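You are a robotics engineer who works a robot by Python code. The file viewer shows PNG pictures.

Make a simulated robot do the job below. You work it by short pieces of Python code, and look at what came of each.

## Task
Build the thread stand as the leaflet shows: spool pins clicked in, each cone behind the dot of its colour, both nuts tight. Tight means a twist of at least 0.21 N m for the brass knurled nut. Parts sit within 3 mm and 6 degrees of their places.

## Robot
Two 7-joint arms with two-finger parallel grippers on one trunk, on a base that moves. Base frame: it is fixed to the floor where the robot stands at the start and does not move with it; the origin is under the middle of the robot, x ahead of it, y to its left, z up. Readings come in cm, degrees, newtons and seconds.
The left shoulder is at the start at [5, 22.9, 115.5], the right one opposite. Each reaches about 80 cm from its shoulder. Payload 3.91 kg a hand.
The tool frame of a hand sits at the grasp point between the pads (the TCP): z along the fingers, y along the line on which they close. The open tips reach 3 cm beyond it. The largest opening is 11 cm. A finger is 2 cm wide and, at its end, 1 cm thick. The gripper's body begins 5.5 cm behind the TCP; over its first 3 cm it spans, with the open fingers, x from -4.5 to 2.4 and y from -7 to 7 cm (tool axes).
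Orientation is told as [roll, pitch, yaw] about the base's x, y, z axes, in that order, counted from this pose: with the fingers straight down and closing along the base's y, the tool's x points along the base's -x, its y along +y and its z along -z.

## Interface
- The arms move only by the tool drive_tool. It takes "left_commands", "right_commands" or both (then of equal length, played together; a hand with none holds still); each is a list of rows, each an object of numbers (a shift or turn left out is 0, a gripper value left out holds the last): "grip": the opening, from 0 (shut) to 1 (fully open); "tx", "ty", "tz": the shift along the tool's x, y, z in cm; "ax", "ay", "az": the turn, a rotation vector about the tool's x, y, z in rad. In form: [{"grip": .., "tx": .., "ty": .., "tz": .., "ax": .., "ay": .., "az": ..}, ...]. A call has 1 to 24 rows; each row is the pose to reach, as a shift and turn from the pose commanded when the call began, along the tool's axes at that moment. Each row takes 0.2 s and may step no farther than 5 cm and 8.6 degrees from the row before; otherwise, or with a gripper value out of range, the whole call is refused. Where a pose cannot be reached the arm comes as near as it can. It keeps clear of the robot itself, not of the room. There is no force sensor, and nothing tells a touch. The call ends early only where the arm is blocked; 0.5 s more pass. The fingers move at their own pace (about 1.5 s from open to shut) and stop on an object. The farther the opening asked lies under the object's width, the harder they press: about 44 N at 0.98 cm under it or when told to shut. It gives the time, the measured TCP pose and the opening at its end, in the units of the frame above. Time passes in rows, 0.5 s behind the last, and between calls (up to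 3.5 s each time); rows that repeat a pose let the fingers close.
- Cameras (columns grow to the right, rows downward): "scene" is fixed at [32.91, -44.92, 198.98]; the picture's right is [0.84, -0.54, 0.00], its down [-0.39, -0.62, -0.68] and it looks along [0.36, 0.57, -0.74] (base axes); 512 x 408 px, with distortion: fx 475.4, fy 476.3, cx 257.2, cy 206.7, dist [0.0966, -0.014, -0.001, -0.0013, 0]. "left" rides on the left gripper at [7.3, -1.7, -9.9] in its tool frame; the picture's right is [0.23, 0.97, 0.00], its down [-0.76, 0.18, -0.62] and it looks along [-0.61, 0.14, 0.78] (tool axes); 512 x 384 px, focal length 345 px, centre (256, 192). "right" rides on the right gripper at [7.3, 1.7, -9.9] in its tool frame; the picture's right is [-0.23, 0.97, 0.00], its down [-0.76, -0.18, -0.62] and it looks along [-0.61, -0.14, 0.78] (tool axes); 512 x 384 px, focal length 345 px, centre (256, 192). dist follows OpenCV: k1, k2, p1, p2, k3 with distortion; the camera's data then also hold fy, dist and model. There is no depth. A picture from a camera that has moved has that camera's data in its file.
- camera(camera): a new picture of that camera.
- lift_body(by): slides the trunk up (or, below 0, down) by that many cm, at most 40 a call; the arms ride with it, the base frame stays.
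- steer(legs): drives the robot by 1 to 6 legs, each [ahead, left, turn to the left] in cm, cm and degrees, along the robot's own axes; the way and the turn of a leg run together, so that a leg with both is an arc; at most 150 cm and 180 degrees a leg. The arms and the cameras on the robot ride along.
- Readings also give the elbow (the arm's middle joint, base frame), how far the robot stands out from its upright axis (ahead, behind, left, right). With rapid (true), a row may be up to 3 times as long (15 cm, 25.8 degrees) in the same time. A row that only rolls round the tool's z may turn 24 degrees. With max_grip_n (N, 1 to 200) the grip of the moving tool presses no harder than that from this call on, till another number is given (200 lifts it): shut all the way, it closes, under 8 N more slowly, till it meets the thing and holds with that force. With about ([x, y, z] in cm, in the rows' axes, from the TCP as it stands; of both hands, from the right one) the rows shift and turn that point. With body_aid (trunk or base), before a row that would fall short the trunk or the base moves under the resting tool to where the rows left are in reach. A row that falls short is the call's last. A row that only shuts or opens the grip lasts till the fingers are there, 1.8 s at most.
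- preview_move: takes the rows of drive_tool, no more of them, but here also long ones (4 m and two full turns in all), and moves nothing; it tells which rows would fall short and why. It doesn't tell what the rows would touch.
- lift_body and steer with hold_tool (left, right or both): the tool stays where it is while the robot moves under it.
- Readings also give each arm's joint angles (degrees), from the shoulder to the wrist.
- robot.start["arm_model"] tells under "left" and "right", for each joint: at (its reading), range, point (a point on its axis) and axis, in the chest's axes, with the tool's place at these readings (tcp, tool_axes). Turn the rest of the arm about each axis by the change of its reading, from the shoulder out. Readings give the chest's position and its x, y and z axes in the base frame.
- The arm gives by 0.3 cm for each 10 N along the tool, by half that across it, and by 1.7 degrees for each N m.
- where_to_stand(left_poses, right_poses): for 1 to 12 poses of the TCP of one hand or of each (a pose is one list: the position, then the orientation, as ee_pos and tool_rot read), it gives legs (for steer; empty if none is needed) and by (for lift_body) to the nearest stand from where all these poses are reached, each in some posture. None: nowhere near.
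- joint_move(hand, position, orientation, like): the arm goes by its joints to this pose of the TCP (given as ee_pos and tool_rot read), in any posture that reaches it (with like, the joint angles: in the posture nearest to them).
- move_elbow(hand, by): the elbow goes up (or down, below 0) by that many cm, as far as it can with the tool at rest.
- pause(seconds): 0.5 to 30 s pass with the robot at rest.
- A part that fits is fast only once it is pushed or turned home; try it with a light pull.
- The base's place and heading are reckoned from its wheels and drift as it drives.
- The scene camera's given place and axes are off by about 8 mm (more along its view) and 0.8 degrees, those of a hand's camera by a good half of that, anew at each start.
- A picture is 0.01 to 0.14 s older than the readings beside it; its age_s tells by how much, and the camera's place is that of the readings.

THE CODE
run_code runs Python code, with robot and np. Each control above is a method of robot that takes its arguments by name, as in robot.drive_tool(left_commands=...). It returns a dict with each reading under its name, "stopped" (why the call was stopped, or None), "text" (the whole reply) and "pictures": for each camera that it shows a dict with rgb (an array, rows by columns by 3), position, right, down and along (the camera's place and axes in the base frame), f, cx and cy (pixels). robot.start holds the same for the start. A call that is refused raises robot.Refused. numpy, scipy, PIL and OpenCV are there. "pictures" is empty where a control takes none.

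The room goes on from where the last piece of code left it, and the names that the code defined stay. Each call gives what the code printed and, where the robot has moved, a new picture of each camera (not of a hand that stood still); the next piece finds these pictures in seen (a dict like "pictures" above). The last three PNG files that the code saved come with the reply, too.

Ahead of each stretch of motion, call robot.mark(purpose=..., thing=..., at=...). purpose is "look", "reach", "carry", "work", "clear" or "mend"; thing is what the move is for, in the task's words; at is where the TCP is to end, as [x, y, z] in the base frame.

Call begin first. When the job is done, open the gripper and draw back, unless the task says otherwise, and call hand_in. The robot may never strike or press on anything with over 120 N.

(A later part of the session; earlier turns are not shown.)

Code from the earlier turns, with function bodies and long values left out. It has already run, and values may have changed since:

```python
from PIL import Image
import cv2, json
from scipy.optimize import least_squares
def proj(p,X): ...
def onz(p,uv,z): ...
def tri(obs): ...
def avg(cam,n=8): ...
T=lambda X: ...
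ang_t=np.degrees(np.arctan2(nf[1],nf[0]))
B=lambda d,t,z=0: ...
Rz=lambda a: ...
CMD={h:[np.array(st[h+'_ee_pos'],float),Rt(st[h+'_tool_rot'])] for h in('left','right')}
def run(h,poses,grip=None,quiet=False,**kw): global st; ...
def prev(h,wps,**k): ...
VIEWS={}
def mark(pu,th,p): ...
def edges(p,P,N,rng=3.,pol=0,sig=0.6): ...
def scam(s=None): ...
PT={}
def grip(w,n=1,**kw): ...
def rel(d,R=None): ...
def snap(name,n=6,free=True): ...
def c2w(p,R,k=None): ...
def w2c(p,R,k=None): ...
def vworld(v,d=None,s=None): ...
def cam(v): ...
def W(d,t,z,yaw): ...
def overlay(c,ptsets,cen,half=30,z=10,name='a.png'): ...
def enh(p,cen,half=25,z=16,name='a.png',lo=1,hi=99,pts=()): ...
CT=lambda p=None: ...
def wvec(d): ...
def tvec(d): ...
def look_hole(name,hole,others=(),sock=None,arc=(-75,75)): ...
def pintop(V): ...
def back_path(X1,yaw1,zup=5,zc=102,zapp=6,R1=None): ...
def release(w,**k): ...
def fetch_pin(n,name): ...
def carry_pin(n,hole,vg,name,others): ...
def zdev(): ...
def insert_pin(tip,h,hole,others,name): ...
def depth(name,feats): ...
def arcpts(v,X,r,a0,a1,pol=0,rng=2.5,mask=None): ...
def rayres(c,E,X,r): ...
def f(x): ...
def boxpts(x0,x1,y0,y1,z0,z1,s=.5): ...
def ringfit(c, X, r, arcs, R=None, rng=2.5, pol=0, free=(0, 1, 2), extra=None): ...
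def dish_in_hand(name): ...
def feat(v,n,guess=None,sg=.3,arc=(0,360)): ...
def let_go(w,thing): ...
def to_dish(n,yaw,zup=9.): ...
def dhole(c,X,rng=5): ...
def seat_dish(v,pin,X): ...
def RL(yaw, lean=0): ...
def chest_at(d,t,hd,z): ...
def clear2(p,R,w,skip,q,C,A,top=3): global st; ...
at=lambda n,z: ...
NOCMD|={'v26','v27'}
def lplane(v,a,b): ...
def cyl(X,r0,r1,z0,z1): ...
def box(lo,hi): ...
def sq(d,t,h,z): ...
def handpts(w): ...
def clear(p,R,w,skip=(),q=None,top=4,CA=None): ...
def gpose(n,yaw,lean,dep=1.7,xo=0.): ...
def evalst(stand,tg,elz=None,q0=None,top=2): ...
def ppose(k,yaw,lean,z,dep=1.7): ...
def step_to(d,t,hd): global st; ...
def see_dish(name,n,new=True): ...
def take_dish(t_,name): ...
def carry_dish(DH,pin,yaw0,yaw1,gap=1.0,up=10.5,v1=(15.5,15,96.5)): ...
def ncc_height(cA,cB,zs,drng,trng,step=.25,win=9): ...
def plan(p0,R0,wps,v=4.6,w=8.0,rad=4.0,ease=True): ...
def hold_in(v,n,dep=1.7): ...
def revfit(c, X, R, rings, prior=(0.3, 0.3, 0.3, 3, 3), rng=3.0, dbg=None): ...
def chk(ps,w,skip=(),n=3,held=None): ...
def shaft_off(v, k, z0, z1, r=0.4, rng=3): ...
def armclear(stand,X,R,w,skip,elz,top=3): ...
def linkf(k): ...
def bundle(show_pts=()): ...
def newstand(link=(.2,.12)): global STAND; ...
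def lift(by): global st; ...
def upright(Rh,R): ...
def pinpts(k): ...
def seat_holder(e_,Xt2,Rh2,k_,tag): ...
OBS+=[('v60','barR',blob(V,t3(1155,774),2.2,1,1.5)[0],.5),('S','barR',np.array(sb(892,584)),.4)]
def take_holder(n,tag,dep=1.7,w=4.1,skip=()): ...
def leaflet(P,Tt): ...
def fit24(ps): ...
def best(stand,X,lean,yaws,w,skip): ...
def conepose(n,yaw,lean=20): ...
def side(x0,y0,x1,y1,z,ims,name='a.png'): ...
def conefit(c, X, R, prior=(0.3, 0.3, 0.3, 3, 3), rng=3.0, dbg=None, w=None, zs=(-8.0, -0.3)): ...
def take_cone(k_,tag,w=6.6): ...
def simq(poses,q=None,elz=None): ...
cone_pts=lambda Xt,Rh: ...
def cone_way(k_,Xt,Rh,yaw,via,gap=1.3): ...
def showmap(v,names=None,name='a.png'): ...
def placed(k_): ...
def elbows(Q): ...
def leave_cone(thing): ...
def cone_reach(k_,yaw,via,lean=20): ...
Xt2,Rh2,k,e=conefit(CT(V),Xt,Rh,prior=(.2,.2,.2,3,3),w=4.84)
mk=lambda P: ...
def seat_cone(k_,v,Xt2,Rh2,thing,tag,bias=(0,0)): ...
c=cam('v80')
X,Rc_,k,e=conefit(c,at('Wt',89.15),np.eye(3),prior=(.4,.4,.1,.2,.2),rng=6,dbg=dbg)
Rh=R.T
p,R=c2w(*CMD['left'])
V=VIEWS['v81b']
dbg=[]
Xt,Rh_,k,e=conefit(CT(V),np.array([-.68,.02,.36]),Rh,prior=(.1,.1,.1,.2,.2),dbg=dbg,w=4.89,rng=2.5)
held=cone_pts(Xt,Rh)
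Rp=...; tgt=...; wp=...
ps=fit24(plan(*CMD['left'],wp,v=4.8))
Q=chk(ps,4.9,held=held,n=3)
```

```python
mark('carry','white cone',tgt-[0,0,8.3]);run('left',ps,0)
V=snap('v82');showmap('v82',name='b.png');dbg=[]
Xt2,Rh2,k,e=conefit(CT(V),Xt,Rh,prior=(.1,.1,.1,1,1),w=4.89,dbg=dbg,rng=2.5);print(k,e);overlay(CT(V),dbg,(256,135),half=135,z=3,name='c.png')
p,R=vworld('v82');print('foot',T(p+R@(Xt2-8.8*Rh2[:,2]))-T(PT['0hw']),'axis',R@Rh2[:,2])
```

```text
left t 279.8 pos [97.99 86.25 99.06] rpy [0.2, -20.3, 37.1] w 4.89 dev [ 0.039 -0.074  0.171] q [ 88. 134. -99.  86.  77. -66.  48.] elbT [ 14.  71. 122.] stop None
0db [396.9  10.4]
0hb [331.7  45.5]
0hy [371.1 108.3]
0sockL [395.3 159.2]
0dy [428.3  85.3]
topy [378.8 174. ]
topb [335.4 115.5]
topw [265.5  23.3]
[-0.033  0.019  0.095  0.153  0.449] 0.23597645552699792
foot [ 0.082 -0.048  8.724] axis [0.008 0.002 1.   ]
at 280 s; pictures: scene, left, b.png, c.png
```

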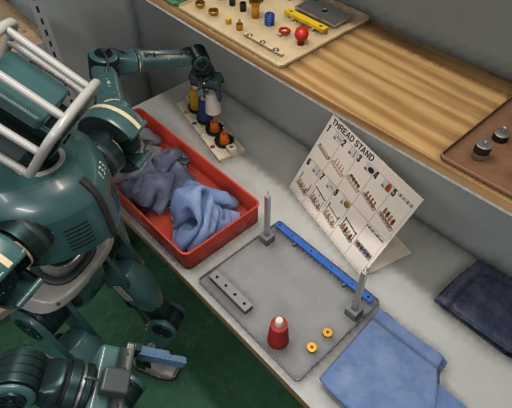

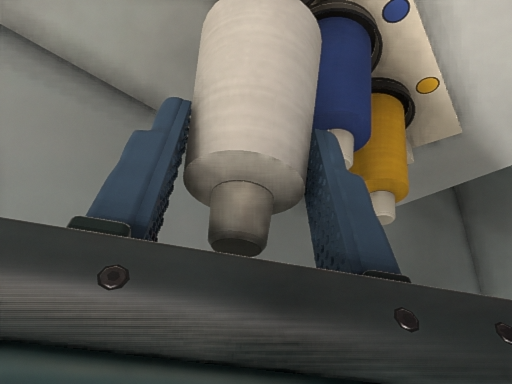

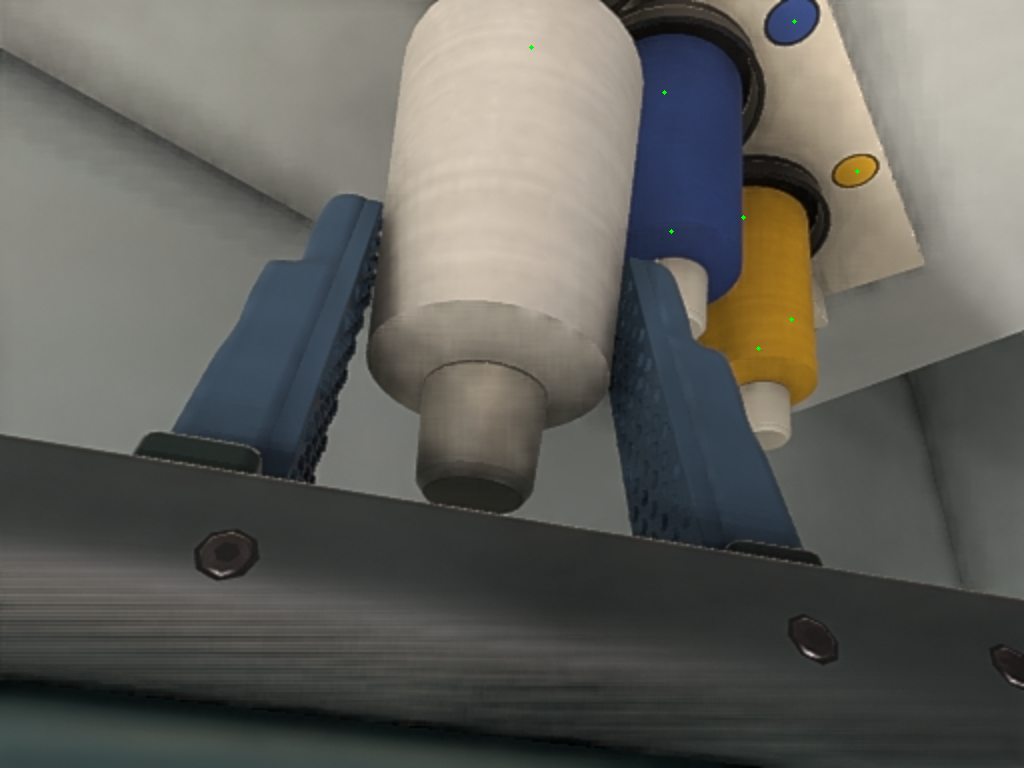

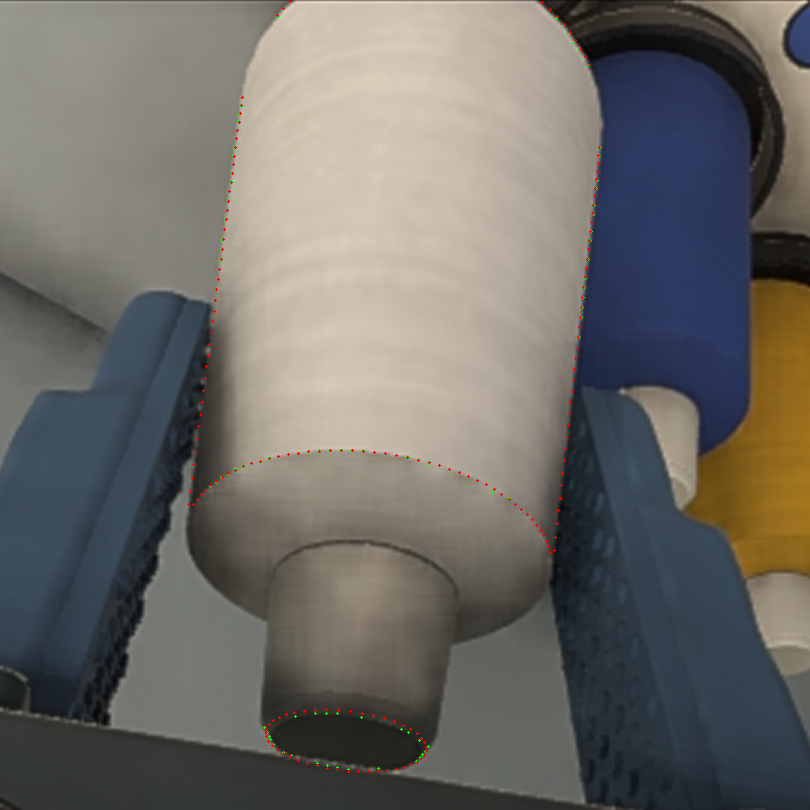

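```python
feat('v82','0dy');feat('v82','0db',arc=(60,300));bundle()
ok=seat_cone('w','v82',Xt2,Rh2,'white cone','v83');showmap('v83b')
```

```text
0dy T [48.008 84.66  81.523] r 0.945 res 0.12 n 72
0db T [46.205 76.847 81.522] r 0.927 res 0.06 n 66
chi2 283 nobs 209 m [-0.146  0.323  0.168  0.122 -0.39  -0.43 ] big [('v58', 'topy', array([2.6, 0.8]))]
stand [-0.074  0.148  0.006  0.07 ] G [-0.087 -0.017  0.015  0.17   0.08  -0.02 ]
entry 0.0664552471343427 0.02479841933970306 [ 0.    -0.004 -0.001  0.054  0.01 ] 0.23556149875543472 [0.005 0.011 3.716]
left t 282.4 pos [97.78 86.33 90.94] rpy [0.1, -20.4, 37.3] w 4.89 dev [-0.143  0.014  0.506] q [  96.  132. -115.   81.   72.  -55.   51.] elbT [ 15.  70. 119.] stop None
seat 0.3596697562521882
[-0.014  0.005  0.02   0.021  0.279] foot [-0.087  0.099  0.518] axis [0.007 0.005 1.   ]
0hw [260.1  31.9]
0db [411.   92.3]
0hb [332.1 123.8]
0hy [377.2 181.3]
0sockL [404.  232.8]
0dy [444.6 162.7]
topy [386.9 270.1]
topb [336.3 225.3]
topw [245.7 146.9]
at 282 s; pictures: scene, left, a.png
```

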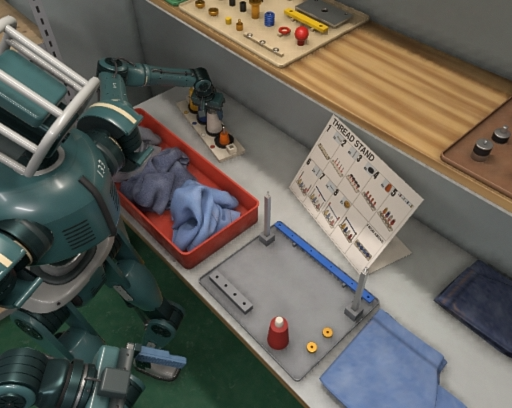

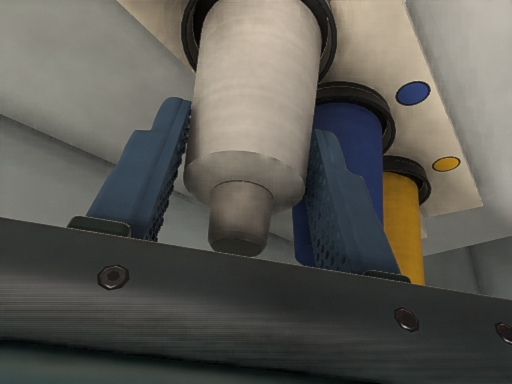

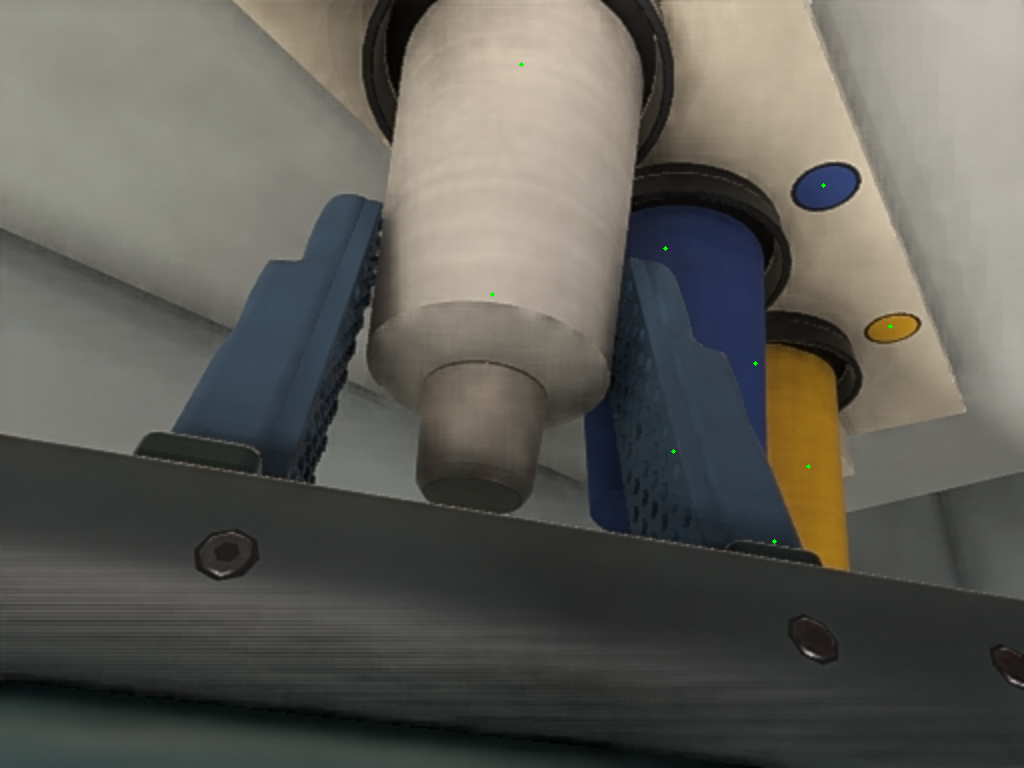

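```python
feat('v83b','0dy');feat('v83b','0db');bundle()
p,R=vworld('v83b');print('white foot',T(p+R@(Xt2-8.8*Rh2[:,2]))-T(PT['0hw']))
leave_cone('white cone')
V=snap('v84',free=False);feat('v84','0dy');feat('v84','0db');bundle();c=cam('v84');dbg=[];X,R_,k,e=conefit(c,at('0hw',90.75),np.eye(3),prior=(.3,.3,.3,.05,.05),dbg=dbg,rng=4);print(T(X)-T(PT['0hw']),k,e);overlay(c,dbg,(256,100),half=100,z=4)
X,R_,k,e=conefit(cam('v79'),at('0hb',90.75),np.eye(3),prior=(.3,.3,.3,.05,.05),rng=4);print('blue',T(X)-T(PT['0hb']))
ps=cone_reach('r',-50,[w2c(B(43,50,103),RL(8,15)),w2c(B(36.5,15,105),RL(-18,12)),w2c(B(26,2,105),RL(-34,16))])
```

```text
0dy T [47.97  84.943 81.522] r 0.952 res 0.14 n 72
0db T [46.138 77.05  81.52 ] r 0.938 res 0.05 n 72
chi2 289 nobs 211 m [-0.149  0.324  0.171  0.127 -0.386 -0.428] big [('v58', 'topy', array([2.6, 0.8]))]
stand [-0.049  0.136 -0.007  0.082] G [-0.092 -0.01   0.015  0.177  0.084 -0.018]
white foot [-0.033  0.037  0.439]
left t 284.1 pos [97.27 85.8  97.73] rpy [0.2, -20.3, 37.3] w 6.4 dev [ 0.043 -0.016  0.149] q [  89.  135. -102.   88.   75.  -64.   50.] elbT [ 14.  71. 122.] stop None
0dy T [47.982 84.632 81.53 ] r 0.946 res 0.09 n 72
0db T [46.187 76.837 81.525] r 0.928 res 0.05 n 72
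chi2 289 nobs 213 m [-0.149  0.324  0.171  0.125 -0.386 -0.43 ] big [('v58', 'topy', array([2.6, 0.8]))]
stand [-0.065  0.138 -0.007  0.073] G [-0.089 -0.011  0.015  0.176  0.082 -0.019]
[0.036 0.102 9.213] [ 0.017  0.107 -0.015  0.004  0.143] 0.23845178651302765
blue [ 0.014 -0.019  9.149]
23 rows; end q [ 78.  16. -93.  82.  59. -80.  85.] maxj4 117 min room [((1.5, 'fing', 'red'), 22), ((1.9, 'fing', 'red'), 21), ((2.0, 'fing', 'red_t'), 20), ((2.8, 'fing', 'cw_t'), 0), ((3.9, 'fing', 'red_t'), 19)]
[[14.0, 71.0, 122.0], [16.0, 70.0, 124.0], [23.0, 65.0, 123.0], [30.0, 54.0, 122.0], [32.0, 42.0, 122.0], [30.0, 31.0, 121.0], [25.0, 22.0, 119.0], [20.0, 19.0, 116.0]]
23 rows
every row is in reach
[(8.3, 'fing', 'nut1'), (8.4, 'upper', 'postL'), (9.1, 'fore', 'postL'), (9.3, 'fing', 'rack')] [ 75.  15. -95.  77.  57. -75.  84.] [[ 19.  18. 114.]]
at 284 s; pictures: scene, left, a.png
```

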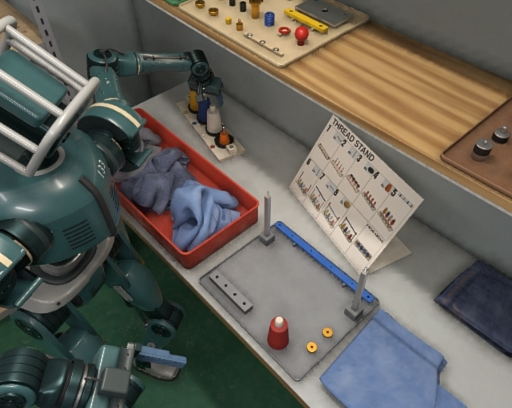

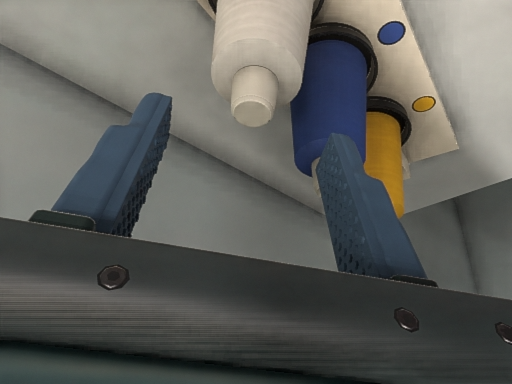

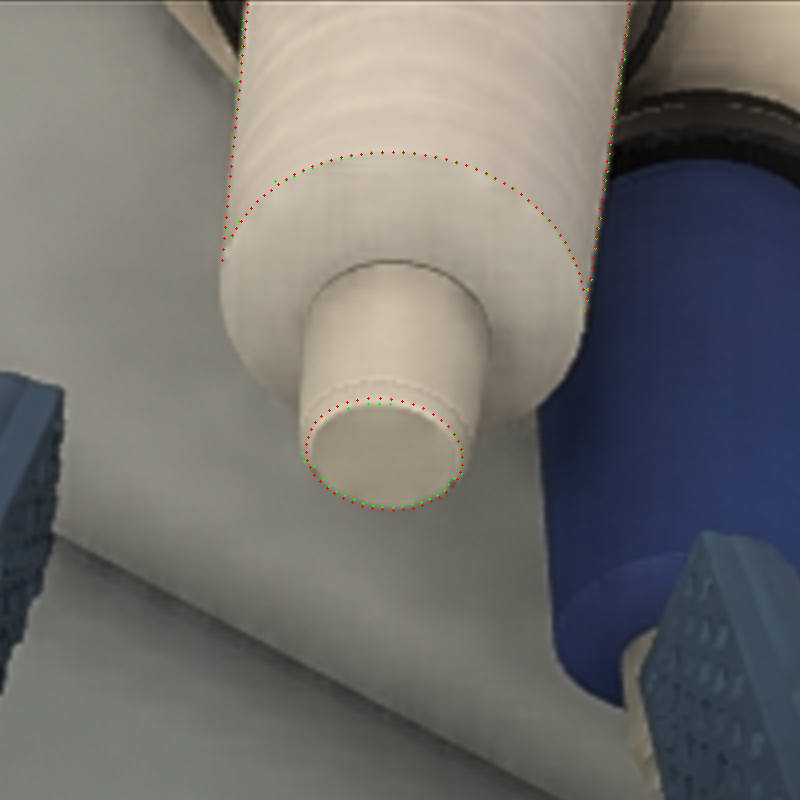

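```python
mark('reach','red cone',w2c(*conepose('Rt',-50))[0]);run('left',ps,6.6)
Xt,Rh=take_cone('r','v85')
p,R=vworld('v85b');Rh=R.T;held=cone_pts(Xt,Rh);p,R=c2w(*CMD['left'])
wp,tgt,Rp=cone_way('r',Xt,Rh,27,[w2c(p+B(.6,.5,6)-B(0,0),R),w2c(B(24,0,102),RL(-32,18)),w2c(B(38.5,12,103),RL(-14,16)),w2c(B(43,42,103),RL(12,18))])
ps=fit24(plan(*CMD['left'],wp,v=4.8));Q=chk(ps,4.9,held=held,n=5);prev('left',wp+[w2c(tgt-[0,0,8.6],Rp)]);print(T(tgt),np.array(elbows(Q[::3])).tolist())
print(clear(tgt-[0,0,8.5],Rp,6.4,['floor','hr','pinr','pdr']))
```

```text
left t 289.1 pos [69.45  2.32 93.43] rpy [0.4, -20.0, -39.7] w 6.6 dev [ 0.082 -0.004 -0.061] q [ 78.  16. -92.  81.  59. -81.  84.] elbT [ 20.  18. 115.] stop None
to go [ 0.211 -0.268 -4.138] [-0.14   0.039  0.058  0.192  0.191] 0.14195801449927614
left t 291.7 pos [69.66  1.97 89.26] rpy [0.3, -20.0, -39.8] w 4.94 dev [ 0.081 -0.086 -0.094] q [ 74.  14. -94.  77.  56. -76.  84.] elbT [ 19.  18. 113.] stop None
[-0.511  0.024  0.215] [ 0.026  0.016 -0.131 -0.095 -0.013] 0.1946323812177955
23 rows; end q [ 86. 132. -99.  99.  73. -68.  63.] maxj4 116 min room [((2.7, 'held', 'pinr'), 21), ((2.8, 'held', 'cw'), 22), ((3.2, 'held', 'pinr'), 20), ((4.2, 'held', 'pinr'), 19), ((4.9, 'body', 'postL'), 7)]
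26 rows
every row is in reach
[46.927 59.886 99.082] [[20.0, 19.0, 115.0], [26.0, 24.0, 118.0], [31.0, 33.0, 120.0], [32.0, 42.0, 121.0], [30.0, 54.0, 122.0], [24.0, 64.0, 123.0], [17.0, 69.0, 124.0], [15.0, 70.0, 123.0]]
[(1.7, 'fing', 'cw'), (3.0, 'fing', 'cw_t'), (3.5, 'fing', 'hw'), (3.8, 'fing', 'pinw')]
at 292 s; pictures: scene, left, a.png
```

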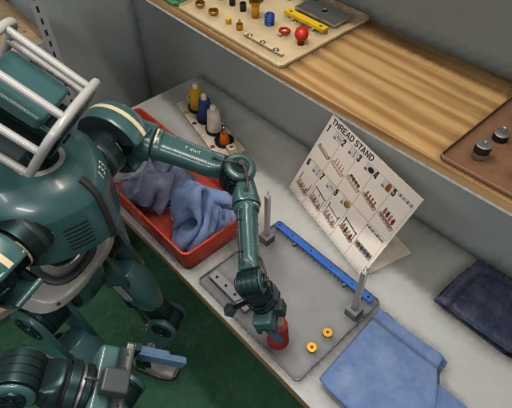

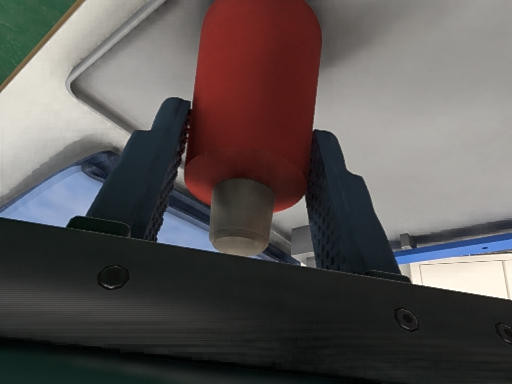

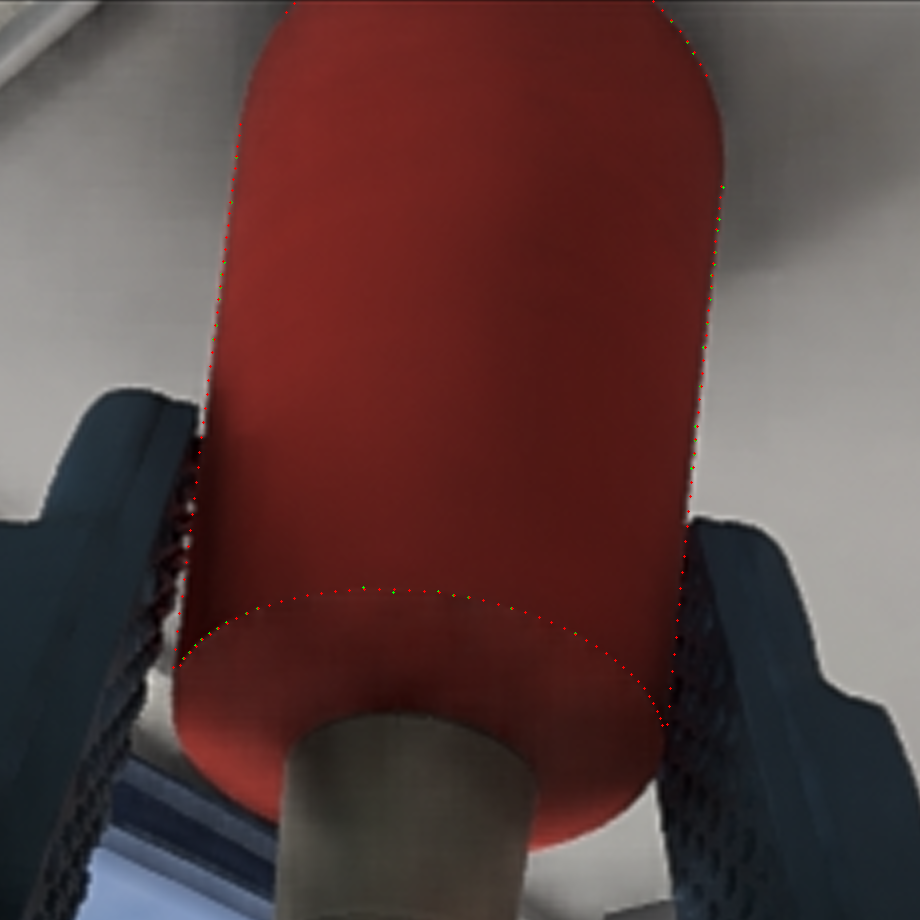

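```python
mark('carry','red cone',tgt-[0,0,8.3]);run('left',ps,0)
V=snap('v86');showmap('v86',name='b.png');dbg=[]
Xt2,Rh2,k,e=conefit(CT(V),Xt,Rh,prior=(.1,.1,.1,1,1),w=4.94,dbg=dbg,rng=2.5);print(k,e)
p,R=vworld('v86');print('foot',T(p+R@(Xt2-8.8*Rh2[:,2]))-T(PT['0hr']),'axis',R@Rh2[:,2])
```

```text
left t 296.8 pos [97.56 78.17 99.05] rpy [0.2, -19.9, 37.3] w 4.94 dev [-0.073 -0.207  0.089] q [ 84. 132. -98.  99.  74. -68.  64.] elbT [ 15.  70. 123.] stop None
0dw [396.  13.]
0hw [331.2  47.8]
0db [427.5  87.4]
0hb [370.5 110.3]
0hy [398.9 155.4]
0sockL [418.1 196.6]
0dy [449.6 139.6]
topy [408.8 216. ]
topb [378.9 175.6]
topw [334.8 117.6]
topr [265.7  25.3]
[-0.012 -0.005  0.043  0.276  0.476] 0.1446947024375862
foot [-0.1   -0.204  8.674] axis [0.007 0.009 1.   ]
at 297 s; pictures: scene, left, b.png
```

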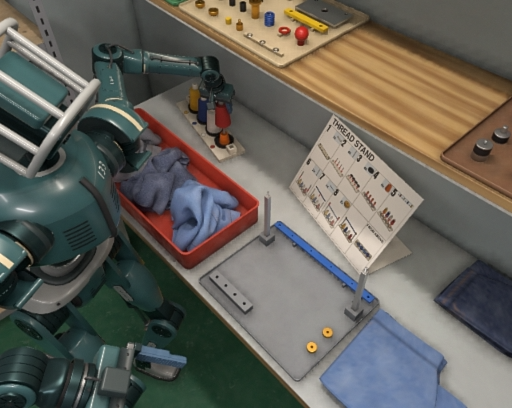

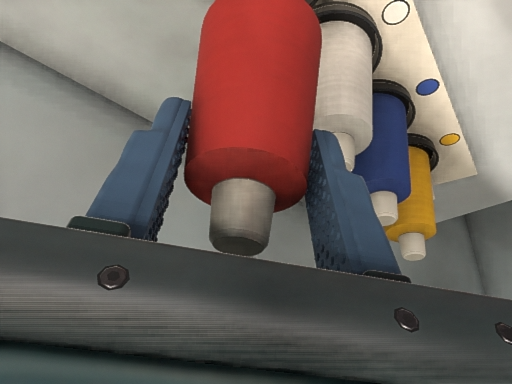

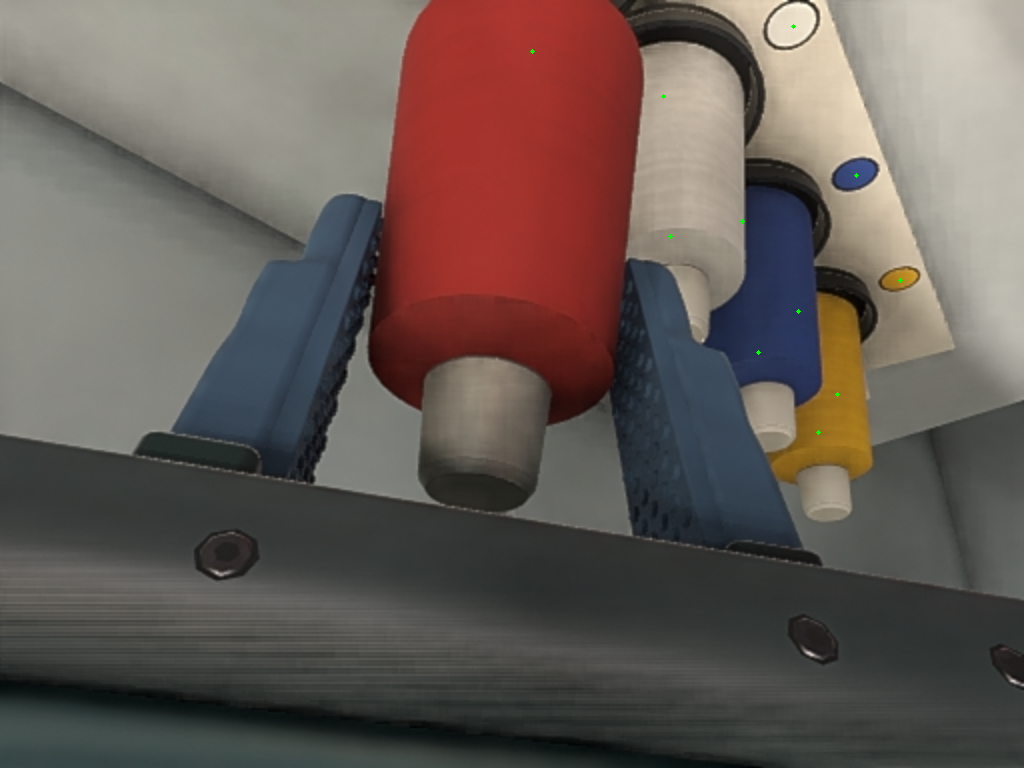

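```python
NOCMD.add('v86')
for n in('0dy','0db','0dw'):feat('v86',n)
bundle()
ok=seat_cone('r','v86',Xt2,Rh2,'red cone','v87');showmap('v87b')
for n in('0db','0dw'):feat('v87b',n)
bundle();p,R=vworld('v87b');print('red foot',T(p+R@(Xt2-8.8*Rh2[:,2]))-T(PT['0hr']))
```

```text
0dy T [47.946 84.681 81.53 ] r 0.959 res 0.13 n 72
0db T [46.146 76.862 81.525] r 0.927 res 0.06 n 72
0dw T [44.348 69.035 81.532] r 0.945 res 0.11 n 55
chi2 290 nobs 216 m [-0.15   0.325  0.171  0.13  -0.382 -0.43 ] big [('v58', 'topy', array([2.6, 0.8]))]
stand [-0.082  0.151 -0.011  0.058] G [-0.088 -0.013  0.016  0.175  0.082 -0.019]
entry -0.07337931656104502 -0.03811600870200493 [ 0.004  0.    -0.011 -0.02  -0.049] 0.15646693970171122 [0.119 0.116 3.657]
left t 299.4 pos [97.59 78.37 90.83] rpy [0.2, -19.9, 37.3] w 4.94 dev [-0.05  -0.101  0.232] q [  89.  128. -114.   94.   68.  -56.   69.] elbT [ 17.  69. 121.] stop None
seat 0.10492655626822511
[ 0.02   0.009 -0.029 -0.038  0.127] foot [0.001 0.012 0.454] axis [0.006 0.012 1.   ]
0dw [414.7  91.4]
0hr [262.5  30.1]
0hw [334.7 123.7]
0so3 [168.    0.5]
0db [448. 163.]
0hb [379.7 182.1]
0hy [410.6 222.1]
0sockL [431.3 263.6]
0dy [469.9 209.9]
topy [423.5 300.9]
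topb [391.1 271.4]
topw [339.7 226. ]
topr [249.2 144.9]
0db T [46.178 76.917 81.525] r 0.927 res 0.08 n 72
0dw T [44.372 69.091 81.529] r 0.940 res 0.10 n 72
chi2 290 nobs 218 m [-0.15   0.325  0.171  0.132 -0.382 -0.433] big [('v58', 'topy', array([2.6, 0.8]))]
stand [-0.089  0.151 -0.014  0.054] G [-0.087 -0.012  0.016  0.176  0.081 -0.019]
red foot [0.012 0.034 0.412]
at 299 s; pictures: scene, left, a.png
```

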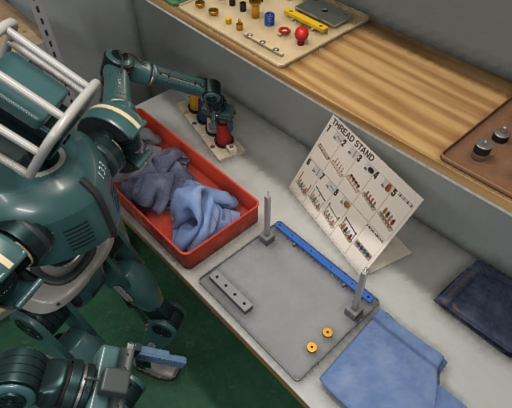

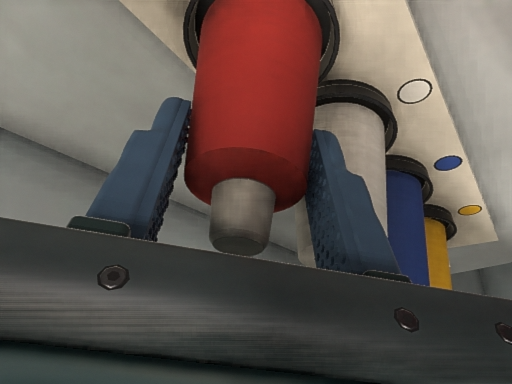

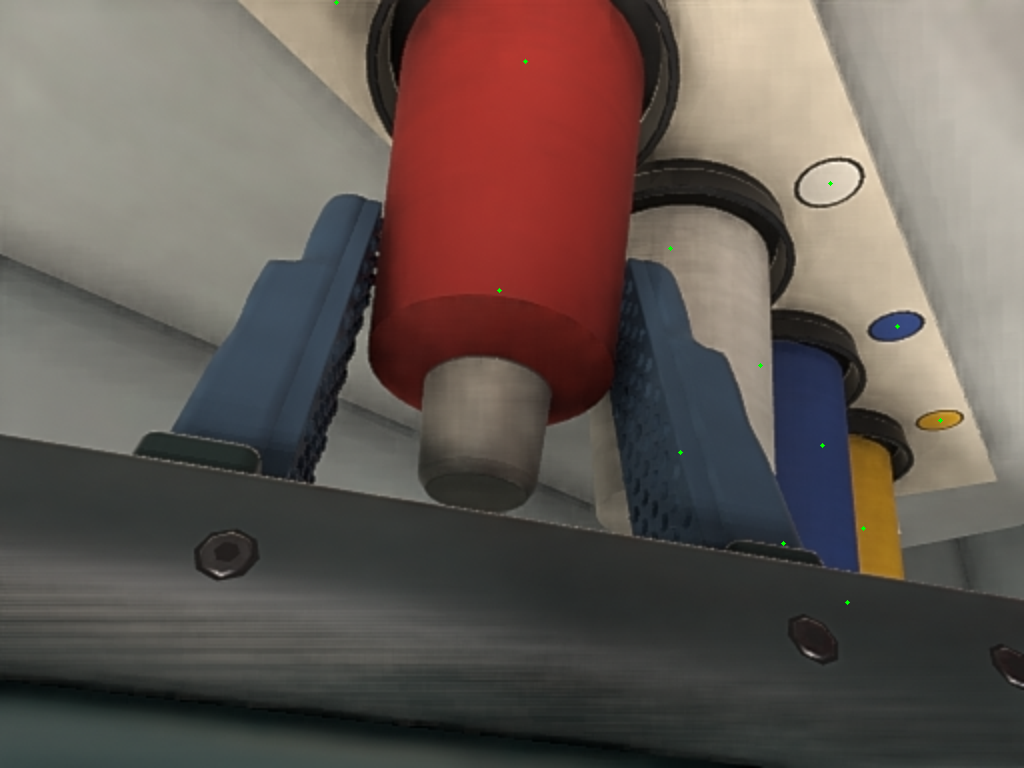

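```python
leave_cone('red cone')
V=snap('v88',free=False)
for n in('0db','0dw'):feat('v88',n)
bundle();c=cam('v88');X,R_,k,e=conefit(c,at('0hr',90.75),np.eye(3),prior=(.3,.3,.3,.05,.05),rng=4);print('red',T(X)-T(PT['0hr']),e)
print([n for n in PT]);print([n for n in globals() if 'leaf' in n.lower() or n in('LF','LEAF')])
import os;print([f for f in os.listdir('.') if f.endswith('png')])
wp=[w2c(B(38,40,104),RL(10,8)),w2c(B(28.5,19,108.5),RL(0,0)),w2c(B(27.6,15.85,106.5),RL(0,0))]
ps=plan(*CMD['left'],wp);Q=chk(ps,3.6,n=4);prev('left',wp+[W(27.6,15.85,98.3,0)]);print(np.array(elbows(Q[::2])).tolist())
cand=[]
for v in VIEWS:
    try:c=cam(v)
    except:continue
    u=proj(c,B(48,8,93))
    if 30<u[0]<482 and 10<u[1]<250 and (B(48,8,93)-c['position'])@c['along']>0:cand.append((v,u.round(0),round(np.linalg.norm(B(48,8,93)-c['position']))))
print(cand)
```

```text
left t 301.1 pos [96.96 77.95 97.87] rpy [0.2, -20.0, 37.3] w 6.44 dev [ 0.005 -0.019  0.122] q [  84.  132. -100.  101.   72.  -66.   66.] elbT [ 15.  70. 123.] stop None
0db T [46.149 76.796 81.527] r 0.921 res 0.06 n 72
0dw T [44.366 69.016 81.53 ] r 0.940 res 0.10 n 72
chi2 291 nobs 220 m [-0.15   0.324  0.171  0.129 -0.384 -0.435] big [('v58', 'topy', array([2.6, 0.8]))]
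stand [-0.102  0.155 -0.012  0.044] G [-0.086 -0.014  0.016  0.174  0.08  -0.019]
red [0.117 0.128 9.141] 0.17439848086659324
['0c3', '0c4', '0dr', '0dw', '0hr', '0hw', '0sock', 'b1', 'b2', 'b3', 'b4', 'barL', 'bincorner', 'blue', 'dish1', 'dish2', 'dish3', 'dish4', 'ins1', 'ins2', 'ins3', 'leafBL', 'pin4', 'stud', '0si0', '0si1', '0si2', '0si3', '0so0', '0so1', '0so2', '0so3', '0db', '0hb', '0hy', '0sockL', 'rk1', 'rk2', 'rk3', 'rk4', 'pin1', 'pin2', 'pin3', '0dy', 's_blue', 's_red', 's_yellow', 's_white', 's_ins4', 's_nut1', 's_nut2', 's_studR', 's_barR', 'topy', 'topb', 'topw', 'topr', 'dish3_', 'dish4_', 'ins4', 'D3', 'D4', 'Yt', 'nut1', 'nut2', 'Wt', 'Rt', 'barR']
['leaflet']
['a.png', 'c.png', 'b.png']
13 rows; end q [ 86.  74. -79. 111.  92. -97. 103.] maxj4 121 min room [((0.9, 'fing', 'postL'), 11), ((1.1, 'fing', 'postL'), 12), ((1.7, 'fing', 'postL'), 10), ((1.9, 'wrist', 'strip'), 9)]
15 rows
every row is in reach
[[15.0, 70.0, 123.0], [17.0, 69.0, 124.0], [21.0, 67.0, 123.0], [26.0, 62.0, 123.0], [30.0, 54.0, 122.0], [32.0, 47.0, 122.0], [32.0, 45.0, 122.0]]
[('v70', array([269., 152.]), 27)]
at 301 s; pictures: scene, left
```

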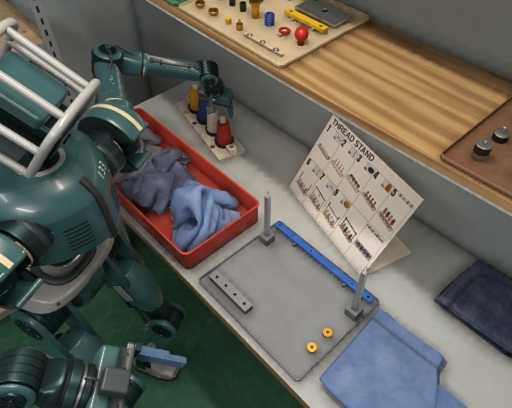

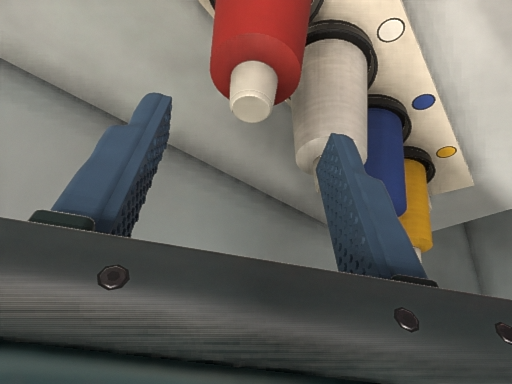

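```python
Image.fromarray(VIEWS['v70']['rgb'][::-1,::-1]).resize((1280,960),Image.BICUBIC).save('a.png')
S1=avg('scene',16)
src=np.float32([[334,115],[425,200],[381,276],[289,187]]);dst=np.float32([[0,0],[1200,0],[1200,850],[0,850]])
Image.fromarray(cv2.warpPerspective(S1['rgb'],cv2.getPerspectiveTransform(src,dst),(1200,850),flags=cv2.INTER_CUBIC)).save('b.png')
print(type(leaflet))
```

```text
<class 'function'>
at 301 s; pictures: a.png, b.png
```

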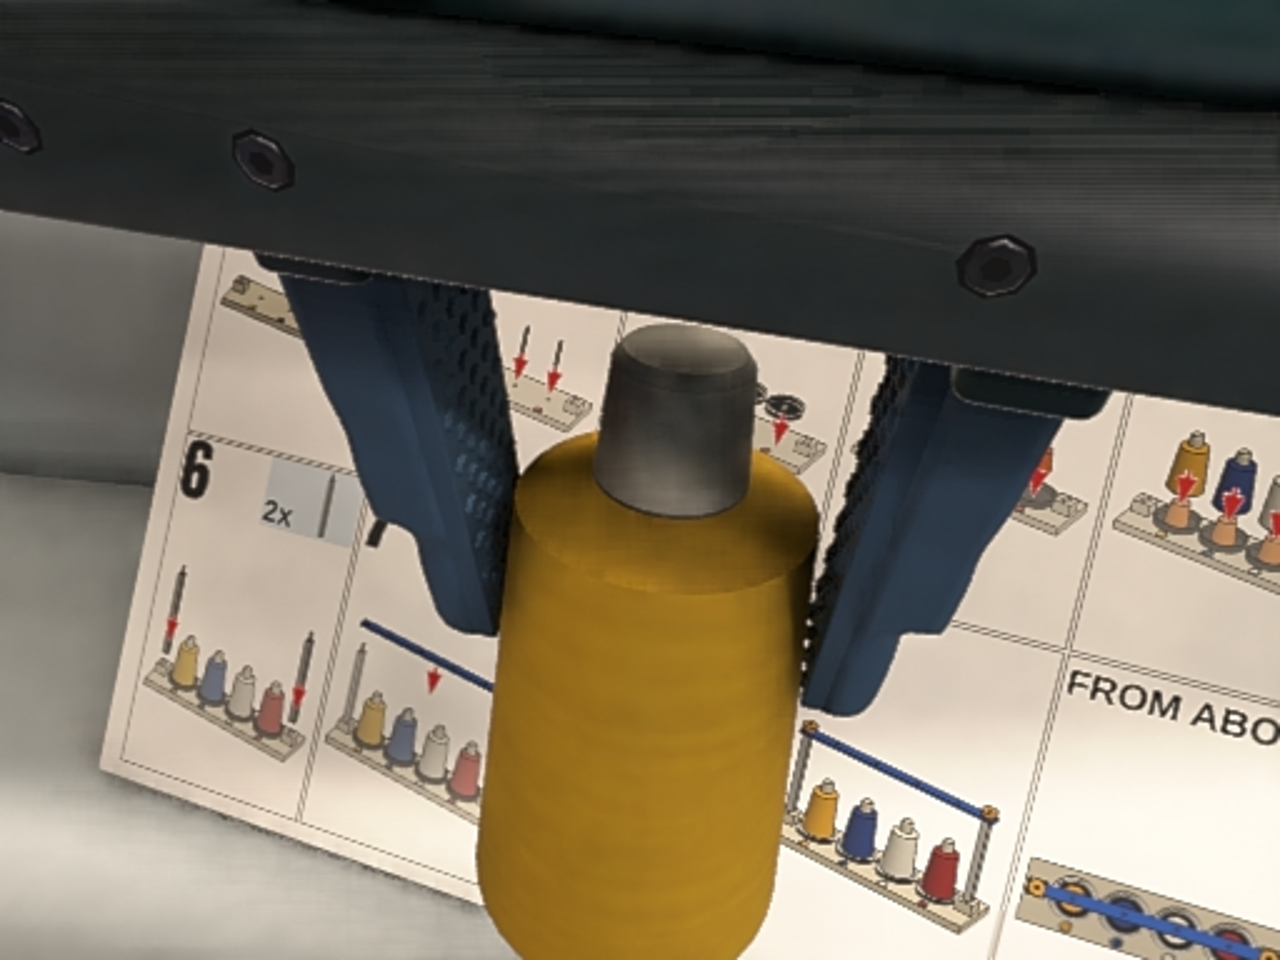

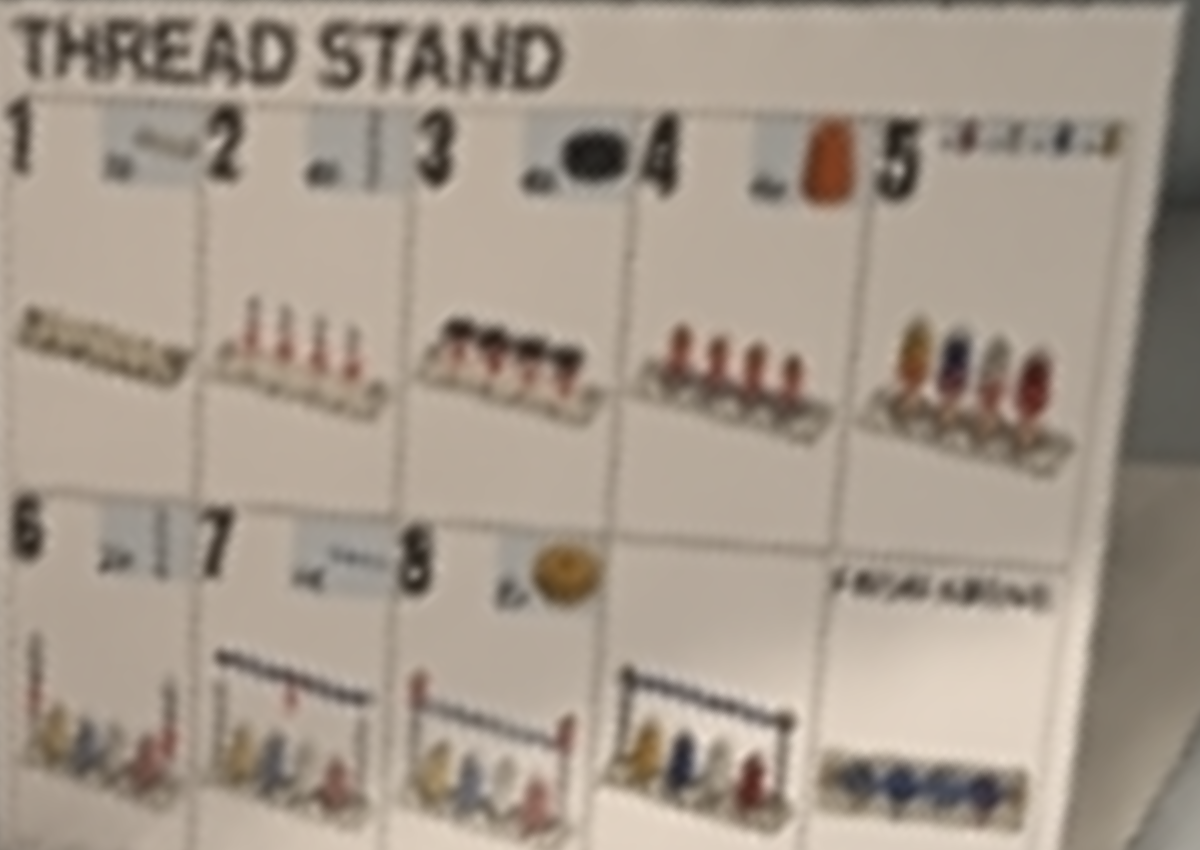

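```python
wp=[w2c(B(35,42,103),RL(10,8)),w2c(B(27.8,24,108.3),RL(0,0)),w2c(B(27.6,15.85,108.2),RL(0,0)),(*w2c(B(27.6,15.85,105),RL(0,0)),.5)]
ps=plan(*CMD['left'],wp,rad=3);Q=chk(ps,4.,n=5);prev('left',wp)
mark('reach','left post',W(27.6,15.85,98.3,0)[0]);run('left',ps,[6.4]*2+[4.]*(len(ps)-2))
V=snap('v89');c=cam('v89')
sq=lambda X,h,yaw:np.array([X+Rz(yaw+ang_t)@[a*h,b*h,0] for a,b in((-1,-1),(-1,1),(1,1),(1,-1))])
enh(V,(256,100),half=100,z=5,pts=[proj(c,sq(B(27.6,15.85,101),.7,0)),proj(c,sq(B(27.6,15.85,83.2),.75,0)),proj(c,B(27.6,15.85,102.9))])
```

```text
15 rows; end q [ 84.  74. -79. 112.  90. -95. 103.] maxj4 128 min room [((1.3, 'fing', 'postL'), 12), ((1.3, 'fing', 'postL'), 13), ((1.3, 'fing', 'postL'), 14), ((1.7, 'fing', 'postL'), 11), ((2.1, 'fing', 'postL'), 10)]
15 rows
every row is in reach
left t 304.3 pos [ 86.47  31.59 104.99] rpy [0.1, 0.2, 10.2] w 4.02 dev [ 0.015 -0.021 -0.022] q [ 81.  73. -76. 111.  89. -96. 102.] elbT [ 32.  45. 121.] stop None
at 304 s; pictures: scene, left, a.png
```

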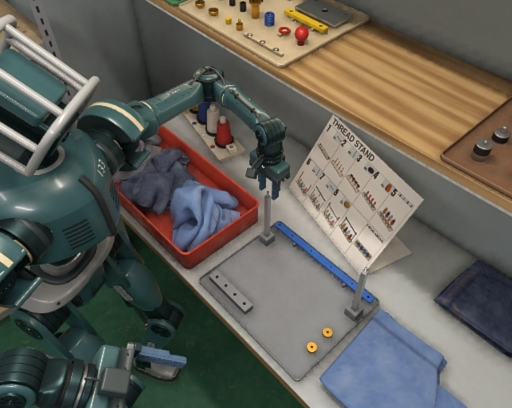

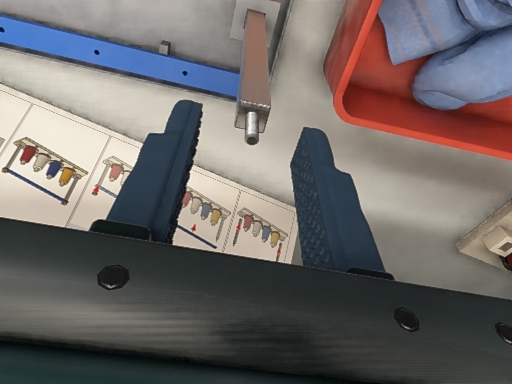

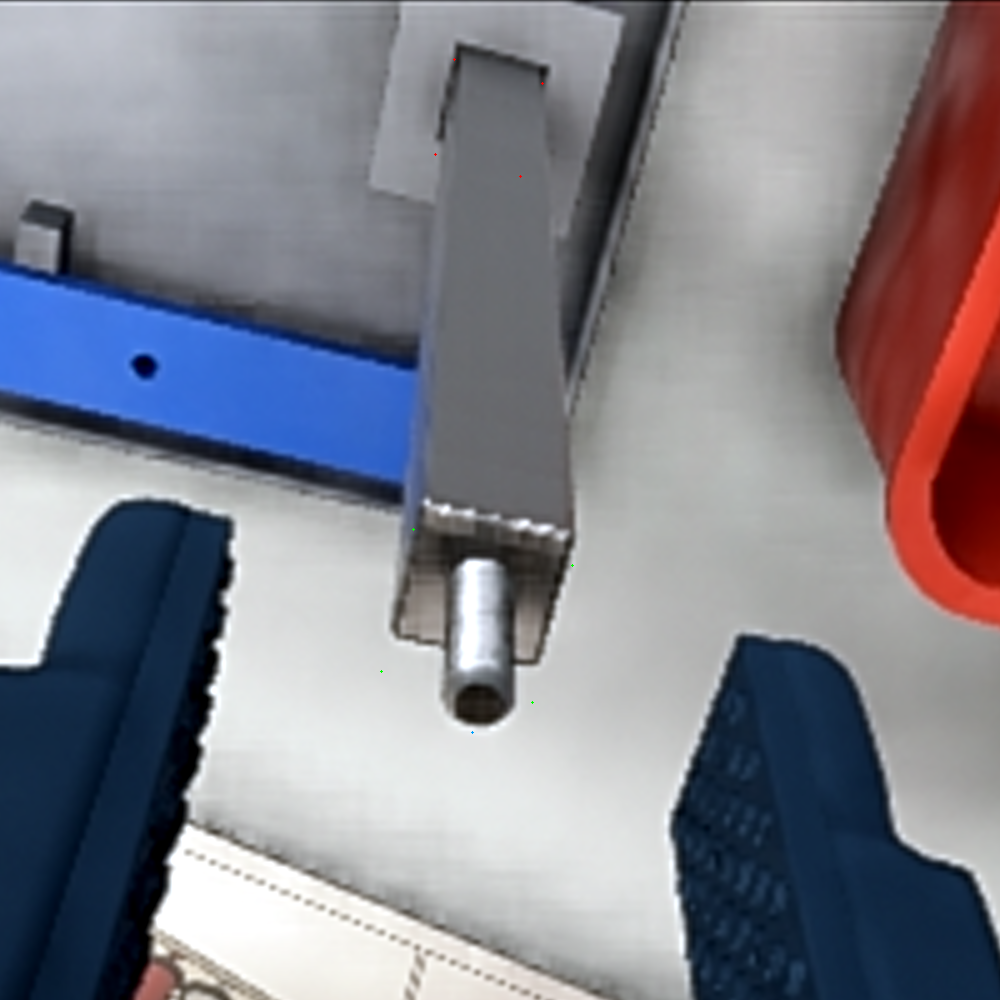

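```python
def segfit(c,model,k0,prior,rng=3.,dbg=None,mask=None,its=5,gmin=3):
    # model(k) -> list of (A,B) 3D segments; fits k to the picture's edges
    k=np.array(k0,float);k0=k.copy();S=model(k);ns=[max(5,int(np.linalg.norm(proj(c,a)-proj(c,b))/1.5)) for a,b in S]
    pts=lambda k:np.vstack([proj(c,a+np.linspace(0,1,n)[:,None]*(b-a)) for (a,b),n in zip(model(k),ns)])
    ids=np.concatenate([[i]*n for i,n in enumerate(ns)])
    for it in range(its):
        P=pts(k);N=[]
        for (a,b),n in zip(model(k),ns):
            t=proj(c,b)-proj(c,a);t/=np.linalg.norm(t);N+=[[-t[1],t[0]]]*n
        N=np.array(N);E,g=edges(c,P,N,rng if it<its-2 else min(rng,1.5));ok=(g>gmin)&(P[:,1]>3)&(P[:,1]<380)&(P[:,0]>3)&(P[:,0]<509)
        if mask is not None:ok&=mask(P)
        s=least_squares(lambda k:np.concatenate([((pts(k)-E)*N).sum(1)[ok]/.5,(k-k0)/np.array(prior)]),k,loss='soft_l1',f_scale=.5);k=s.x
    r=((pts(k)-E)*N).sum(1)
    if dbg is not None:dbg+=[E[ok],pts(k)]
    return k,[round(float(np.median(r[ok&(ids==i)])),2) if (ok&(ids==i)).any() else None for i in range(len(ns))]
c=cam('v89');P5=lambda x,y:(156+x/5,y/5)
for nm,uv,z in(('hole FL',P5(456,45),83.2),('hole FR',P5(549,68),83.2),('hole BL',P5(437,140),83.2)):print(nm,T(onz(c,uv,z)))
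for z in(100.6,100.8,101):
    print(z,[T(onz(c,P5(*u),z))[:2].round(2).tolist() for u in((424,500),(574,534),(538,664),(392,634))])
print([ (o[0],o[2]) for o in OBS if o[1]=='stud'],T(PT['stud']))
ob=[(cam(o[0]) if o[0]!='S' else scam(),o[2]) for o in OBS if o[1]=='stud']+[(c,P5(478,702))];X,r=tri(ob);print(T(X),r)
```

```text
hole FL [26.629 15.075 83.2  ]
hole FR [26.601 16.647 83.2  ]
hole BL [28.119 15.079 83.2  ]
100.6 [[26.8, 15.2], [26.8, 16.55], [28.11, 16.56], [28.13, 15.19]]
100.8 [[26.71, 15.19], [26.71, 16.52], [28.01, 16.53], [28.02, 15.18]]
101 [[26.62, 15.18], [26.62, 16.49], [27.9, 16.5], [27.91, 15.17]]
[('S', array([268.071, 191.786])), ('v1', array([364., 215.]))] [ 27.55   15.742 102.817]
[ 27.469  15.769 102.777] [array([-0.146, -0.184]), array([-0.383, -1.408]), array([-2.349,  1.274])]
at 304 s; pictures: none, as the robot has not moved
```

```python
p,R=vworld('v89');d=wvec(B(27.4,15.86,98.2)-p);print(d)
run('left',[rel(d*[min(1,2.5*f),min(1,2.5*f),f]) for f in(.15,.45,.75,.93,1)],[4,3.6,3.2,2.8,2.8],quiet=True)
grip(0,max_grip_n=30)
V=snap('v90',free=False);c=cam('v90')
enh(V,(256,130),half=130,z=4,pts=[proj(c,sq(B(27.4,15.86,100.75),.7,0)),proj(c,sq(B(27.37,15.86,83.2),.77,0))])
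```

```text
[-0.279  0.002 -6.763]
left t 306.7 pos [86.12 31.48 98.23] rpy [-0.1, 0.0, 10.3] w 1.39 dev [-0.056 -0.134 -0.02 ] q [ 73.  73. -79. 111.  83. -86. 103.] elbT [ 32.  45. 120.] stop None
at 307 s; pictures: scene, left, a.png
```

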